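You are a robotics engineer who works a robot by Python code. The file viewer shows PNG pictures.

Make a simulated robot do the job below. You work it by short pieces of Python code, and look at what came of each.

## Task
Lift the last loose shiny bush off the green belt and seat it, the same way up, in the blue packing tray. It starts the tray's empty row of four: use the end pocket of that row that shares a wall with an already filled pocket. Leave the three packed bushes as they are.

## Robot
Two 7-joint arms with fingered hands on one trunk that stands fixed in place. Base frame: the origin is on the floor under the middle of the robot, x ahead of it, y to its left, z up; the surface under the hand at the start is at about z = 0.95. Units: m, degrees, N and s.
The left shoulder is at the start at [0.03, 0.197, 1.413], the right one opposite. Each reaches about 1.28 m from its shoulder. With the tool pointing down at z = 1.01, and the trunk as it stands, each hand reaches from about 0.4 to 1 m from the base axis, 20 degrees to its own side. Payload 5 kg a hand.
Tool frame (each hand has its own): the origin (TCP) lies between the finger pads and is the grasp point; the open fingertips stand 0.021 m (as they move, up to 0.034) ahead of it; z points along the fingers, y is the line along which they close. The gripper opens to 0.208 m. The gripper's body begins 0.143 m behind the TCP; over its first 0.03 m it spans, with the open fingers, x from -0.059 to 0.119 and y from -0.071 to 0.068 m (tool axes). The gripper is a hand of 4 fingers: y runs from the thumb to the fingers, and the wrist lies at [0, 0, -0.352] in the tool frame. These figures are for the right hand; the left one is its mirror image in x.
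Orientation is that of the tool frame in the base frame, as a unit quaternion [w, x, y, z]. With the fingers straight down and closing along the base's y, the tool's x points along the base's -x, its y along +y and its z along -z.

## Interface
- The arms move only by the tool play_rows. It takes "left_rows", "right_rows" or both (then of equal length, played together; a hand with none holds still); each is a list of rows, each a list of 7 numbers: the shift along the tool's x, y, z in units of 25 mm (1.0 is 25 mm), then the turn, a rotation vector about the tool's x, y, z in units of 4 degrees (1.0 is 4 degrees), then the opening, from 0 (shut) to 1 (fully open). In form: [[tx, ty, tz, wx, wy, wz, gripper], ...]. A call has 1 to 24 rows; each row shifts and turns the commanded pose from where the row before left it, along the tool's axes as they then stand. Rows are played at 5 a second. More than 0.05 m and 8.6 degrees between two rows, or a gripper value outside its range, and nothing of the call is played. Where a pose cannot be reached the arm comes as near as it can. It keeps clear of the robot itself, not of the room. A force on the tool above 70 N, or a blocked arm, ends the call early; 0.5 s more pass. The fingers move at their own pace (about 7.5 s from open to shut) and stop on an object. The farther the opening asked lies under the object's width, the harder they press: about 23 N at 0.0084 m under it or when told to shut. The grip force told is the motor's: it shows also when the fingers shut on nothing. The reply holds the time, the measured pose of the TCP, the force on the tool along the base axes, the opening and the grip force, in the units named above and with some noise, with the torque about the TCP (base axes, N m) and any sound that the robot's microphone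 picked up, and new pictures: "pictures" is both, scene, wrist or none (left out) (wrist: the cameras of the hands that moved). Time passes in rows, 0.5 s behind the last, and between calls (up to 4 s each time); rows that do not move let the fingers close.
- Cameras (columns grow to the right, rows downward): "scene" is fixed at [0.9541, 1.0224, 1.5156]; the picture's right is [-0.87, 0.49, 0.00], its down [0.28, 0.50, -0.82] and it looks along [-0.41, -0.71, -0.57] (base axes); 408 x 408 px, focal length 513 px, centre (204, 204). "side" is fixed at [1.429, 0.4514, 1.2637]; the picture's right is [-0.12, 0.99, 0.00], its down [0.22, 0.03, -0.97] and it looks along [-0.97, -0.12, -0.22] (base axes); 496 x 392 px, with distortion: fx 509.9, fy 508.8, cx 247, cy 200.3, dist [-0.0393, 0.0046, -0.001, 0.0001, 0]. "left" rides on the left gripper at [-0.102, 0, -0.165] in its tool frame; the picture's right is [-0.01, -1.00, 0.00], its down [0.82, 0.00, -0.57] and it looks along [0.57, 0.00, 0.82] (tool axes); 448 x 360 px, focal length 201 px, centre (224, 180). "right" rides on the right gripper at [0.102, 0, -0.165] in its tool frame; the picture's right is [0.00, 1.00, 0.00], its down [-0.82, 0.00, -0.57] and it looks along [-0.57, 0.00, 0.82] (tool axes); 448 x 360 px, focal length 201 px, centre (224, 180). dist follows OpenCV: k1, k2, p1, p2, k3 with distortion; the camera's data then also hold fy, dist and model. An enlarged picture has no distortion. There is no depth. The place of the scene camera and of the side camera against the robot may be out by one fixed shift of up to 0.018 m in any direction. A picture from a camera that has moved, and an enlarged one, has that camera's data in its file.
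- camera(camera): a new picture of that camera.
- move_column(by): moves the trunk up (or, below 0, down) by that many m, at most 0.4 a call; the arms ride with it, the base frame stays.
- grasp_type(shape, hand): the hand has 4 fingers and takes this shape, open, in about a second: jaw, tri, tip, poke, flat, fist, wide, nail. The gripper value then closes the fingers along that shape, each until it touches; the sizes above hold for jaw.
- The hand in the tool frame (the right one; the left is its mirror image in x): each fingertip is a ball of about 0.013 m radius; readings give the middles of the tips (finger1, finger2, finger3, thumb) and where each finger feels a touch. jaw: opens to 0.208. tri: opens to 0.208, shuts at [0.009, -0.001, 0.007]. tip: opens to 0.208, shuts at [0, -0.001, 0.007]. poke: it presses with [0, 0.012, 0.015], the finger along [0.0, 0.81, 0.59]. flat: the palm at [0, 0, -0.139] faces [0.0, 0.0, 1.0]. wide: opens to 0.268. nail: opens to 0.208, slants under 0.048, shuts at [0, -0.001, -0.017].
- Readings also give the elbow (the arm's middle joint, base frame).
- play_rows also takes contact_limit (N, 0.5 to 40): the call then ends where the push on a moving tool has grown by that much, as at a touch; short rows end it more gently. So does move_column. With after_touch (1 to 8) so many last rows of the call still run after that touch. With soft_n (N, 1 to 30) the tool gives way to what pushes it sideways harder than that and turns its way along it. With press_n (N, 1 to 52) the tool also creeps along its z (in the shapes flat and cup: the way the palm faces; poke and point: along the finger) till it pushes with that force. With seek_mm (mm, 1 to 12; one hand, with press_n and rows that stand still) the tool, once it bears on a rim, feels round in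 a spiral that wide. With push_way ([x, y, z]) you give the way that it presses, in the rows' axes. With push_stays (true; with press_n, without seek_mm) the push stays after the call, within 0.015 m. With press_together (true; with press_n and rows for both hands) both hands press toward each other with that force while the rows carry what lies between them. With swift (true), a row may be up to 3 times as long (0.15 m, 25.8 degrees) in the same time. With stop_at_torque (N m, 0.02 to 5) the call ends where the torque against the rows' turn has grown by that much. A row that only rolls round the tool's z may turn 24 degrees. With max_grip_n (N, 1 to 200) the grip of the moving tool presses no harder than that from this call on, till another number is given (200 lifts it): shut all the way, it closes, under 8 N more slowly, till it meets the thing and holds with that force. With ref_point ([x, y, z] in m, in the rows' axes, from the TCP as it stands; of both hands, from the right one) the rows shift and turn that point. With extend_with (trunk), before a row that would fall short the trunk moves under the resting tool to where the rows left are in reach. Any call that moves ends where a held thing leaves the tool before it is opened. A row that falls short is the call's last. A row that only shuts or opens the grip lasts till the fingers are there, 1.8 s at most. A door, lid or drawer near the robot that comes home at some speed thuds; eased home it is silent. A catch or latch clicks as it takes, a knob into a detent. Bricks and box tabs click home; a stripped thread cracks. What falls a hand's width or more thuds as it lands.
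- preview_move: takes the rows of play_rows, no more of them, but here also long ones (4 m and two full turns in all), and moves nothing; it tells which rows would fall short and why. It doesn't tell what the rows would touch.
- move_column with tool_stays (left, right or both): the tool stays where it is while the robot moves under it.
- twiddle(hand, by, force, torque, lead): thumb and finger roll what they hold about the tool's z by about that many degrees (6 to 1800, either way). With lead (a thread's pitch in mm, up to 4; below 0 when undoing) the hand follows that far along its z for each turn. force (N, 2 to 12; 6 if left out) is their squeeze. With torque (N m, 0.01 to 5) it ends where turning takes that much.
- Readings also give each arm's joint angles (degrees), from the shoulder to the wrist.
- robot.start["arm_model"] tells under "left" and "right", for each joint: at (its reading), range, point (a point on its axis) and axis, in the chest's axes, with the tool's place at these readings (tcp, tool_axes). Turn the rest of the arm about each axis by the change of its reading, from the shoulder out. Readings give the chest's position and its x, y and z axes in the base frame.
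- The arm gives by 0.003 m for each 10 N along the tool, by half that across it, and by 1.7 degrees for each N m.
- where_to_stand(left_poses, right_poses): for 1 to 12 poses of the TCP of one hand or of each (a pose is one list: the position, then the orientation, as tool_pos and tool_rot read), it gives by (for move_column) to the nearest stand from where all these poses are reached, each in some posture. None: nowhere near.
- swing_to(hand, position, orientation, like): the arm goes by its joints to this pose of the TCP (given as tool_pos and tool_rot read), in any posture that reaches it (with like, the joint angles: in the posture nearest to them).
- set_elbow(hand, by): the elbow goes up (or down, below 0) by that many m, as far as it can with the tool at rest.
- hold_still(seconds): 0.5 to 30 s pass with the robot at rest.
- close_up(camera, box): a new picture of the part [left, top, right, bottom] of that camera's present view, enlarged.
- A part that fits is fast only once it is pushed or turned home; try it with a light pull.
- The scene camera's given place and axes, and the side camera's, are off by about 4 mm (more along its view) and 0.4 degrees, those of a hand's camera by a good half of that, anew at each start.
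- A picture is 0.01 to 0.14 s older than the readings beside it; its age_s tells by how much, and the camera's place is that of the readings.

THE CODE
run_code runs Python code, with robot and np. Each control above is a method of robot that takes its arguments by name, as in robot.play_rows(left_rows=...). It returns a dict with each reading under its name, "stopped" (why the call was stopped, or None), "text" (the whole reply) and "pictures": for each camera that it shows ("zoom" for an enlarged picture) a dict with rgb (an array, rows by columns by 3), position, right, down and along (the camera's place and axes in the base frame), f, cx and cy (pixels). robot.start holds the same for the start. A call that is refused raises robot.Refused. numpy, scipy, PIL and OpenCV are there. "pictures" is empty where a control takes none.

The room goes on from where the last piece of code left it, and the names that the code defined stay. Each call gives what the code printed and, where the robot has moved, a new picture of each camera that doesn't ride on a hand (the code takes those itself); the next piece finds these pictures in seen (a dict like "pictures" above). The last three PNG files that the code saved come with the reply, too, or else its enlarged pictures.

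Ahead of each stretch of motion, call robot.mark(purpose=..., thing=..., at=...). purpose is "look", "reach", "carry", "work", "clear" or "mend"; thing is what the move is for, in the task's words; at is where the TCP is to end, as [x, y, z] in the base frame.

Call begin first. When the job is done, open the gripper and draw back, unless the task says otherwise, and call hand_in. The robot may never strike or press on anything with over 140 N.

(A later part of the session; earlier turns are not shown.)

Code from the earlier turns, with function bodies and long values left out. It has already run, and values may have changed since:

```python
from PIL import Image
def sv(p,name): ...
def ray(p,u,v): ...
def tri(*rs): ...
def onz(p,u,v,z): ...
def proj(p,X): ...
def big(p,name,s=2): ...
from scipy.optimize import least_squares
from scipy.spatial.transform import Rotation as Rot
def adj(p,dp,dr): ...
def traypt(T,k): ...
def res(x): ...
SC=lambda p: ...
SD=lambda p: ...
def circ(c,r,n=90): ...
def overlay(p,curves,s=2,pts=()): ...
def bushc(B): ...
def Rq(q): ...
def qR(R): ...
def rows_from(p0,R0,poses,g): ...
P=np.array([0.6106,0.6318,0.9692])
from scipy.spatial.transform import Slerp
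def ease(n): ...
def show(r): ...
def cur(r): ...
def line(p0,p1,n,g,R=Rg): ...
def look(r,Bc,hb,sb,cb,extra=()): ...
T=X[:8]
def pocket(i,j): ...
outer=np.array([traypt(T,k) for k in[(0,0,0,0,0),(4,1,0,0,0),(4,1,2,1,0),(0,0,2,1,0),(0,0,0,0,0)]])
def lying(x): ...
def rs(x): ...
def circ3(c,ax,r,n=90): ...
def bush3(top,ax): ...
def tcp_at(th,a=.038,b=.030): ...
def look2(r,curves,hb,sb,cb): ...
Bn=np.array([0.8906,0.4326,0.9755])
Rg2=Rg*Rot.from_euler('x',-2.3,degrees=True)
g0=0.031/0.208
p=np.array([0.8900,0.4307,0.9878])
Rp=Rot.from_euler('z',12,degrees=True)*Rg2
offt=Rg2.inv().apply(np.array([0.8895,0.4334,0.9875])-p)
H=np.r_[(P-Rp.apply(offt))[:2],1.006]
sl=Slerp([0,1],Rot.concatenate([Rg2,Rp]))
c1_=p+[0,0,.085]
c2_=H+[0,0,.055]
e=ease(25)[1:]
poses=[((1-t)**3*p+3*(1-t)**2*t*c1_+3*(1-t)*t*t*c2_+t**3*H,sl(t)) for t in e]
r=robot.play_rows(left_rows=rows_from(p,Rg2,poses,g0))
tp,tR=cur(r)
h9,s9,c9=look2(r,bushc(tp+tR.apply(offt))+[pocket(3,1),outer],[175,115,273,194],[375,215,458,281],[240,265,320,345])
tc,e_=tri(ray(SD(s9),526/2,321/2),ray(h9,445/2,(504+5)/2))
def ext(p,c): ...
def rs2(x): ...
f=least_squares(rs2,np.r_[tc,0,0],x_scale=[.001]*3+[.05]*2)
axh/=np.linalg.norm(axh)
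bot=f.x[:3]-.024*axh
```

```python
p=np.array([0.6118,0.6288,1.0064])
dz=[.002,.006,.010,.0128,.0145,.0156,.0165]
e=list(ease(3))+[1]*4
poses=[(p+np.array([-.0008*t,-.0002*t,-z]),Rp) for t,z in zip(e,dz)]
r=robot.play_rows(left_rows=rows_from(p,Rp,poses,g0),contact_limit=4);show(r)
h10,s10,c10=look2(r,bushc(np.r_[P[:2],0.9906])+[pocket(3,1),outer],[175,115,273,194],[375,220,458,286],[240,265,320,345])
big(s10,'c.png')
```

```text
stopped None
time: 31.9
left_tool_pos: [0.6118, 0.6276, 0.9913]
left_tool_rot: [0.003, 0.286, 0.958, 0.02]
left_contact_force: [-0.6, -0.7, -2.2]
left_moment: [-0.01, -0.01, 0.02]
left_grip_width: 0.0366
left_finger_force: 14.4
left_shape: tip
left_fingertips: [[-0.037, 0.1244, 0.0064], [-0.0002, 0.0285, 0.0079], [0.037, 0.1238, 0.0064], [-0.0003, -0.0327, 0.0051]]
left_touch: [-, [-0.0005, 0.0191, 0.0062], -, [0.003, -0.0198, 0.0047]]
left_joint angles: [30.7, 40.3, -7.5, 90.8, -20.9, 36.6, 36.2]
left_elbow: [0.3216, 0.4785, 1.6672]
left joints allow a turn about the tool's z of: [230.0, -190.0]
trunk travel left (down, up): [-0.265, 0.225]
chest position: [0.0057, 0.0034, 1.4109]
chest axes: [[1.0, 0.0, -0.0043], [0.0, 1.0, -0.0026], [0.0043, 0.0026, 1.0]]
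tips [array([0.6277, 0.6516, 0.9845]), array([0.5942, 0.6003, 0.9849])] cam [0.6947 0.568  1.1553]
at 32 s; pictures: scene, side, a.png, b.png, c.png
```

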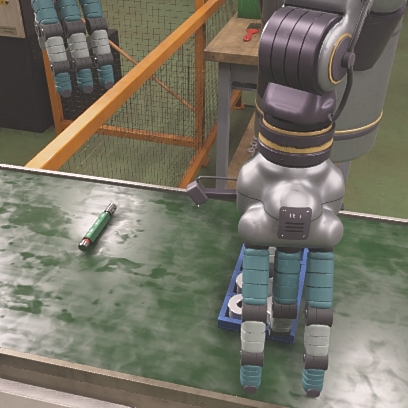

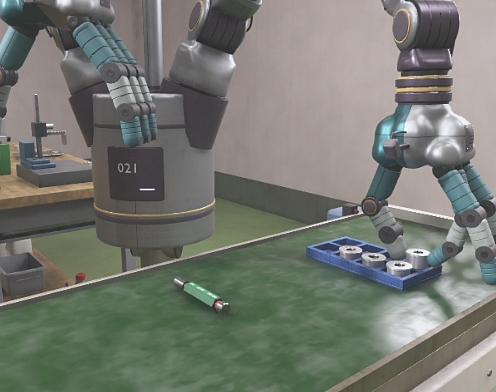

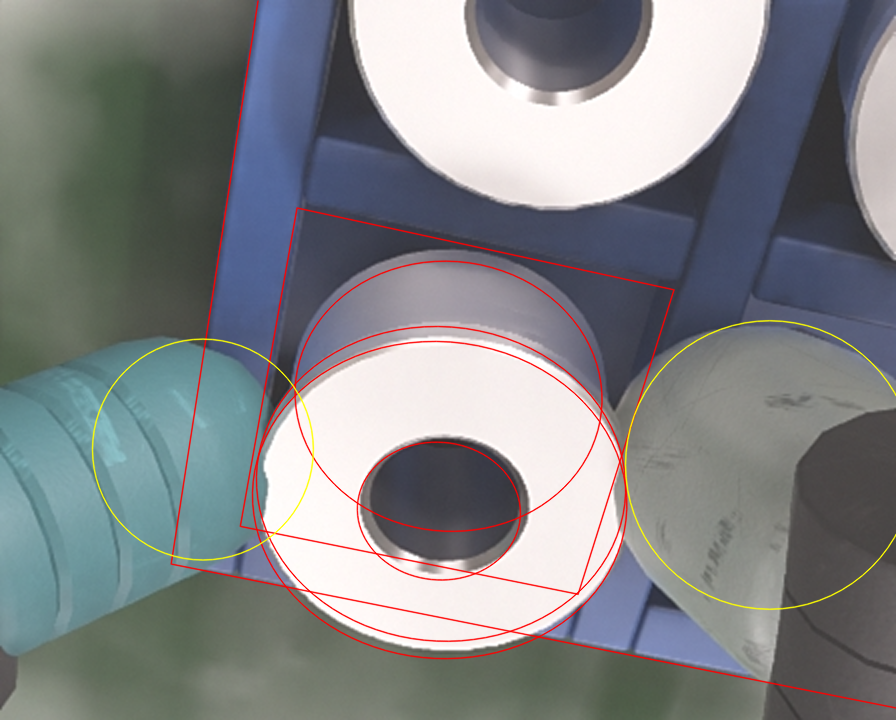

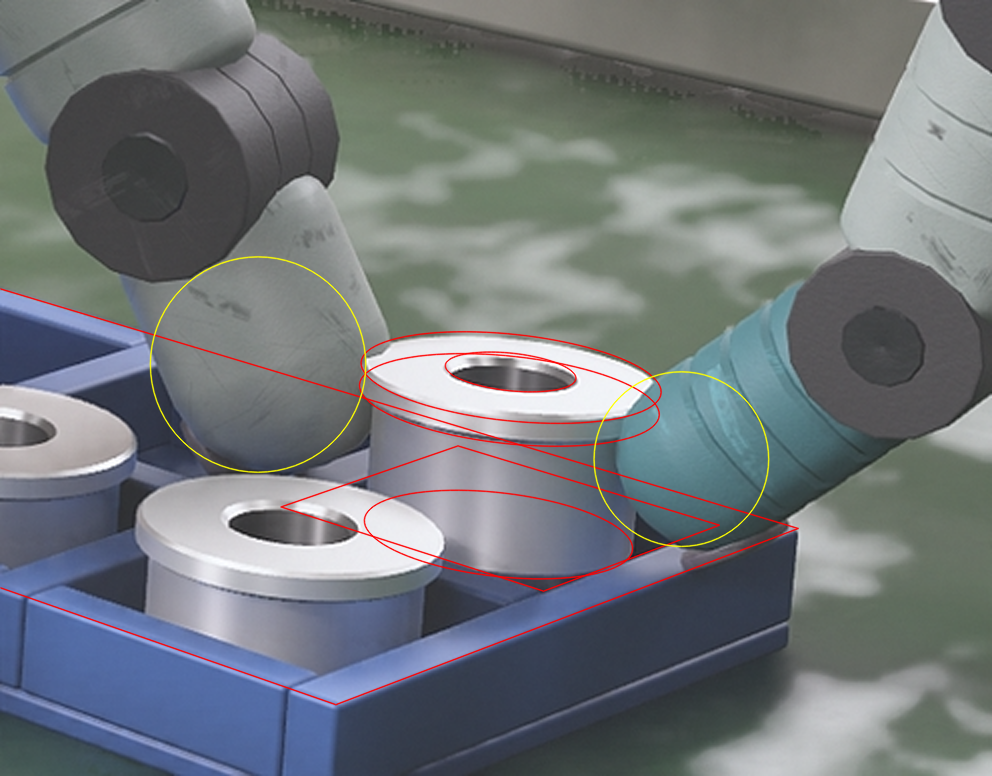

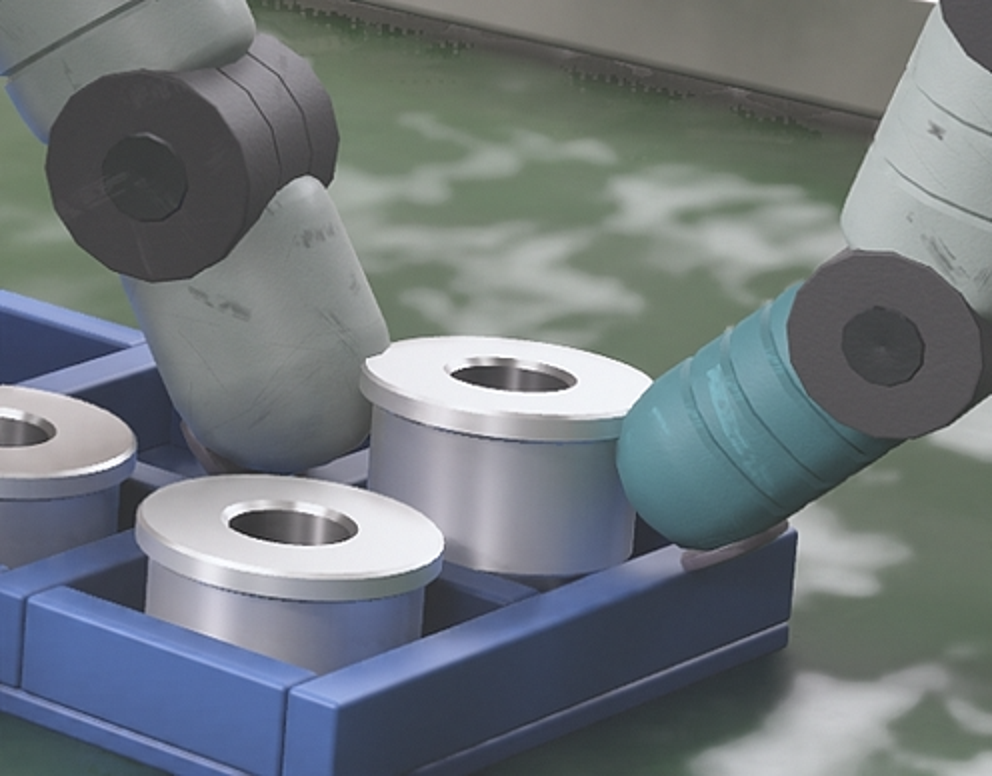

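```python
p=np.array([0.6114,0.6282,0.9905]);U=p+[0,0,.15]
robot.mark(purpose='clear',thing='shiny bush in the blue packing tray',at=[float(a) for a in U])
rows=[[0,0,0,0,0,0,w/.208] for w in(.0342,.0374,.0406,.0438,.048)]
rows+=line(p,U,13,np.linspace(.053,.118,13)/.208,Rp)
r=robot.play_rows(left_rows=rows);show(r)
s11=robot.close_up(camera='side',box=[335,215,458,312])['pictures']['zoom']
c11=robot.close_up(camera='scene',box=[205,220,330,345])['pictures']['zoom']
h11=robot.close_up(camera='left',box=[185,55,365,200])['pictures']['zoom']
cv=[outer]+[circ(traypt(T,(i+.5,.5,j+.5,.5,2))-[0,0,.0007],.02) for i,j in((1,0),(2,0),(3,0),(3,1))]
Image.fromarray(overlay(SD(s11),cv)).save('a.png');Image.fromarray(overlay(SC(c11),cv)).save('b.png');big(h11,'c.png')
```

```text
stopped None
time: 36.7
left_tool_pos: [0.611, 0.629, 1.1412]
left_tool_rot: [0.003, 0.286, 0.958, 0.02]
left_contact_force: [0.1, -1.0, 0.2]
left_moment: [0.02, 0.01, 0.0]
left_grip_width: 0.1169
left_finger_force: 0.0
left_shape: tip
left_fingertips: [[-0.0372, 0.1638, -0.019], [-0.001, 0.0711, 0.008], [0.0367, 0.1644, -0.0192], [0.0, -0.0747, 0.0059]]
left_joint angles: [27.2, 28.7, -7.3, 90.5, -19.1, 49.0, 34.5]
left_elbow: [0.2649, 0.454, 1.742]
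left joints allow a turn about the tool's z of: [230.0, -190.0]
trunk travel left (down, up): [-0.265, 0.225]
chest position: [0.0054, 0.0032, 1.4109]
chest axes: [[1.0, 0.0, -0.0041], [0.0, 1.0, -0.0024], [0.0041, 0.0024, 1.0]]
at 37 s; pictures: scene, side, a.png, b.png, c.png
```

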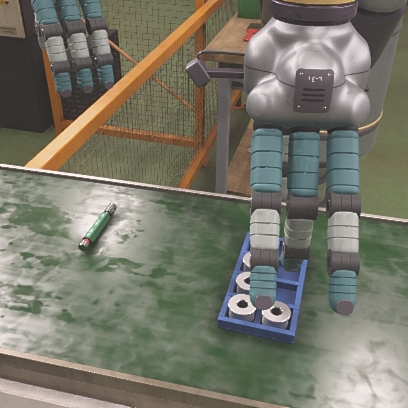

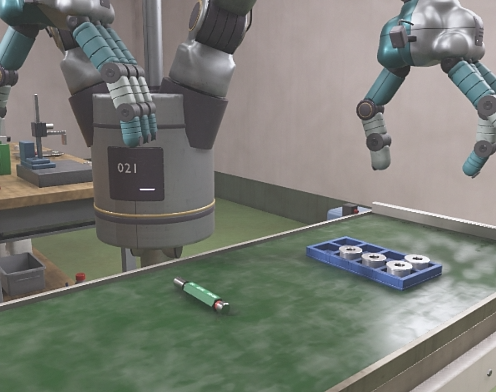

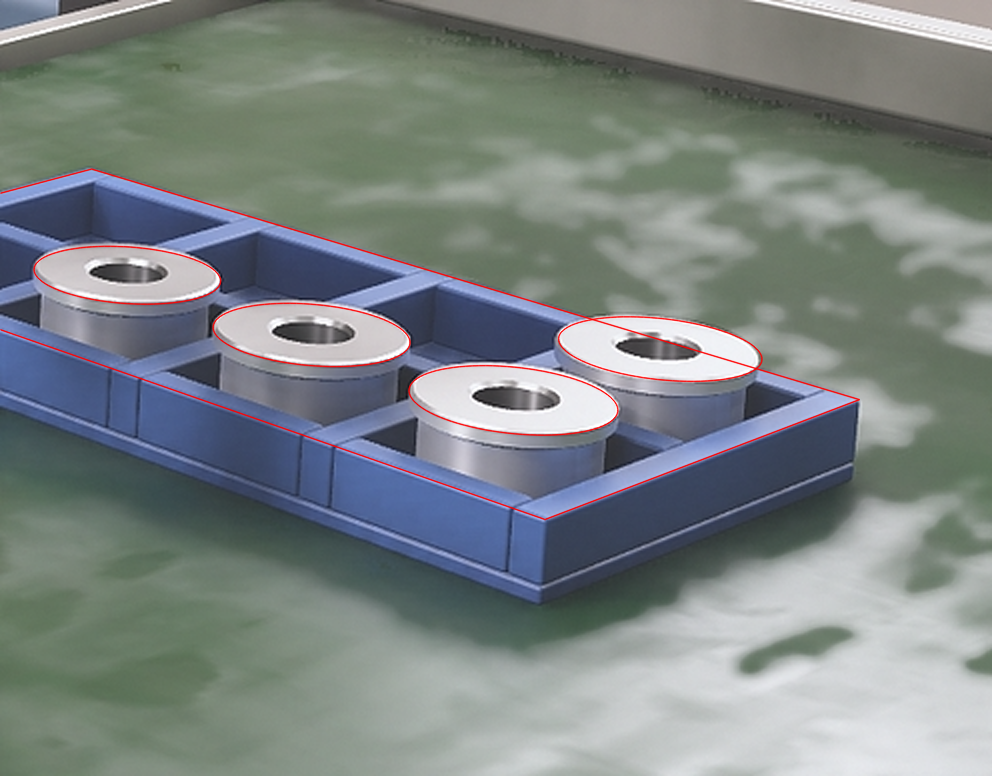

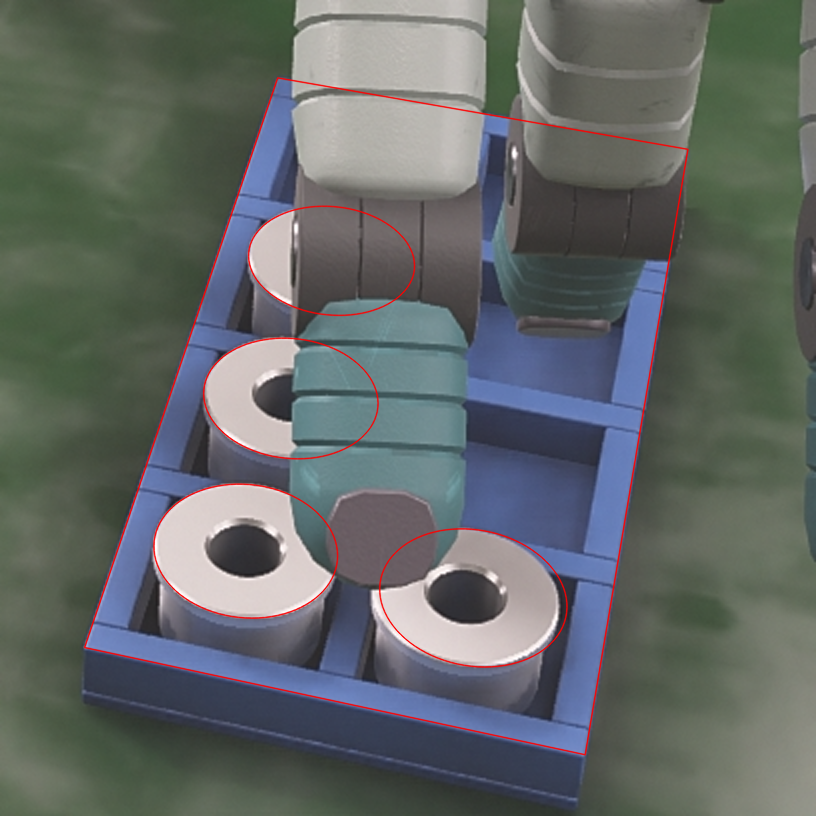

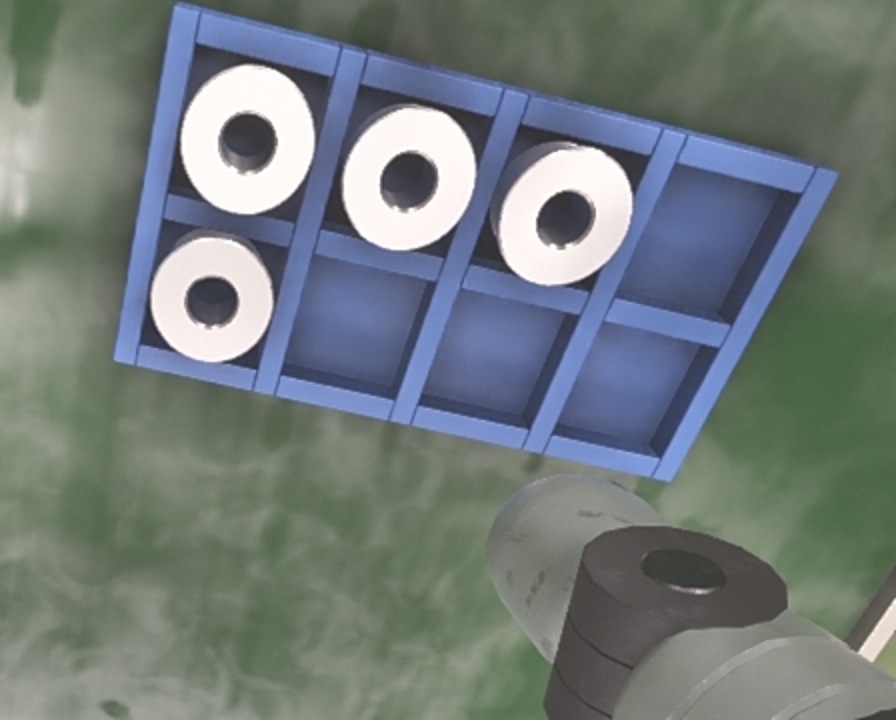

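Request:
hand_in()

```text
Handed in.
```

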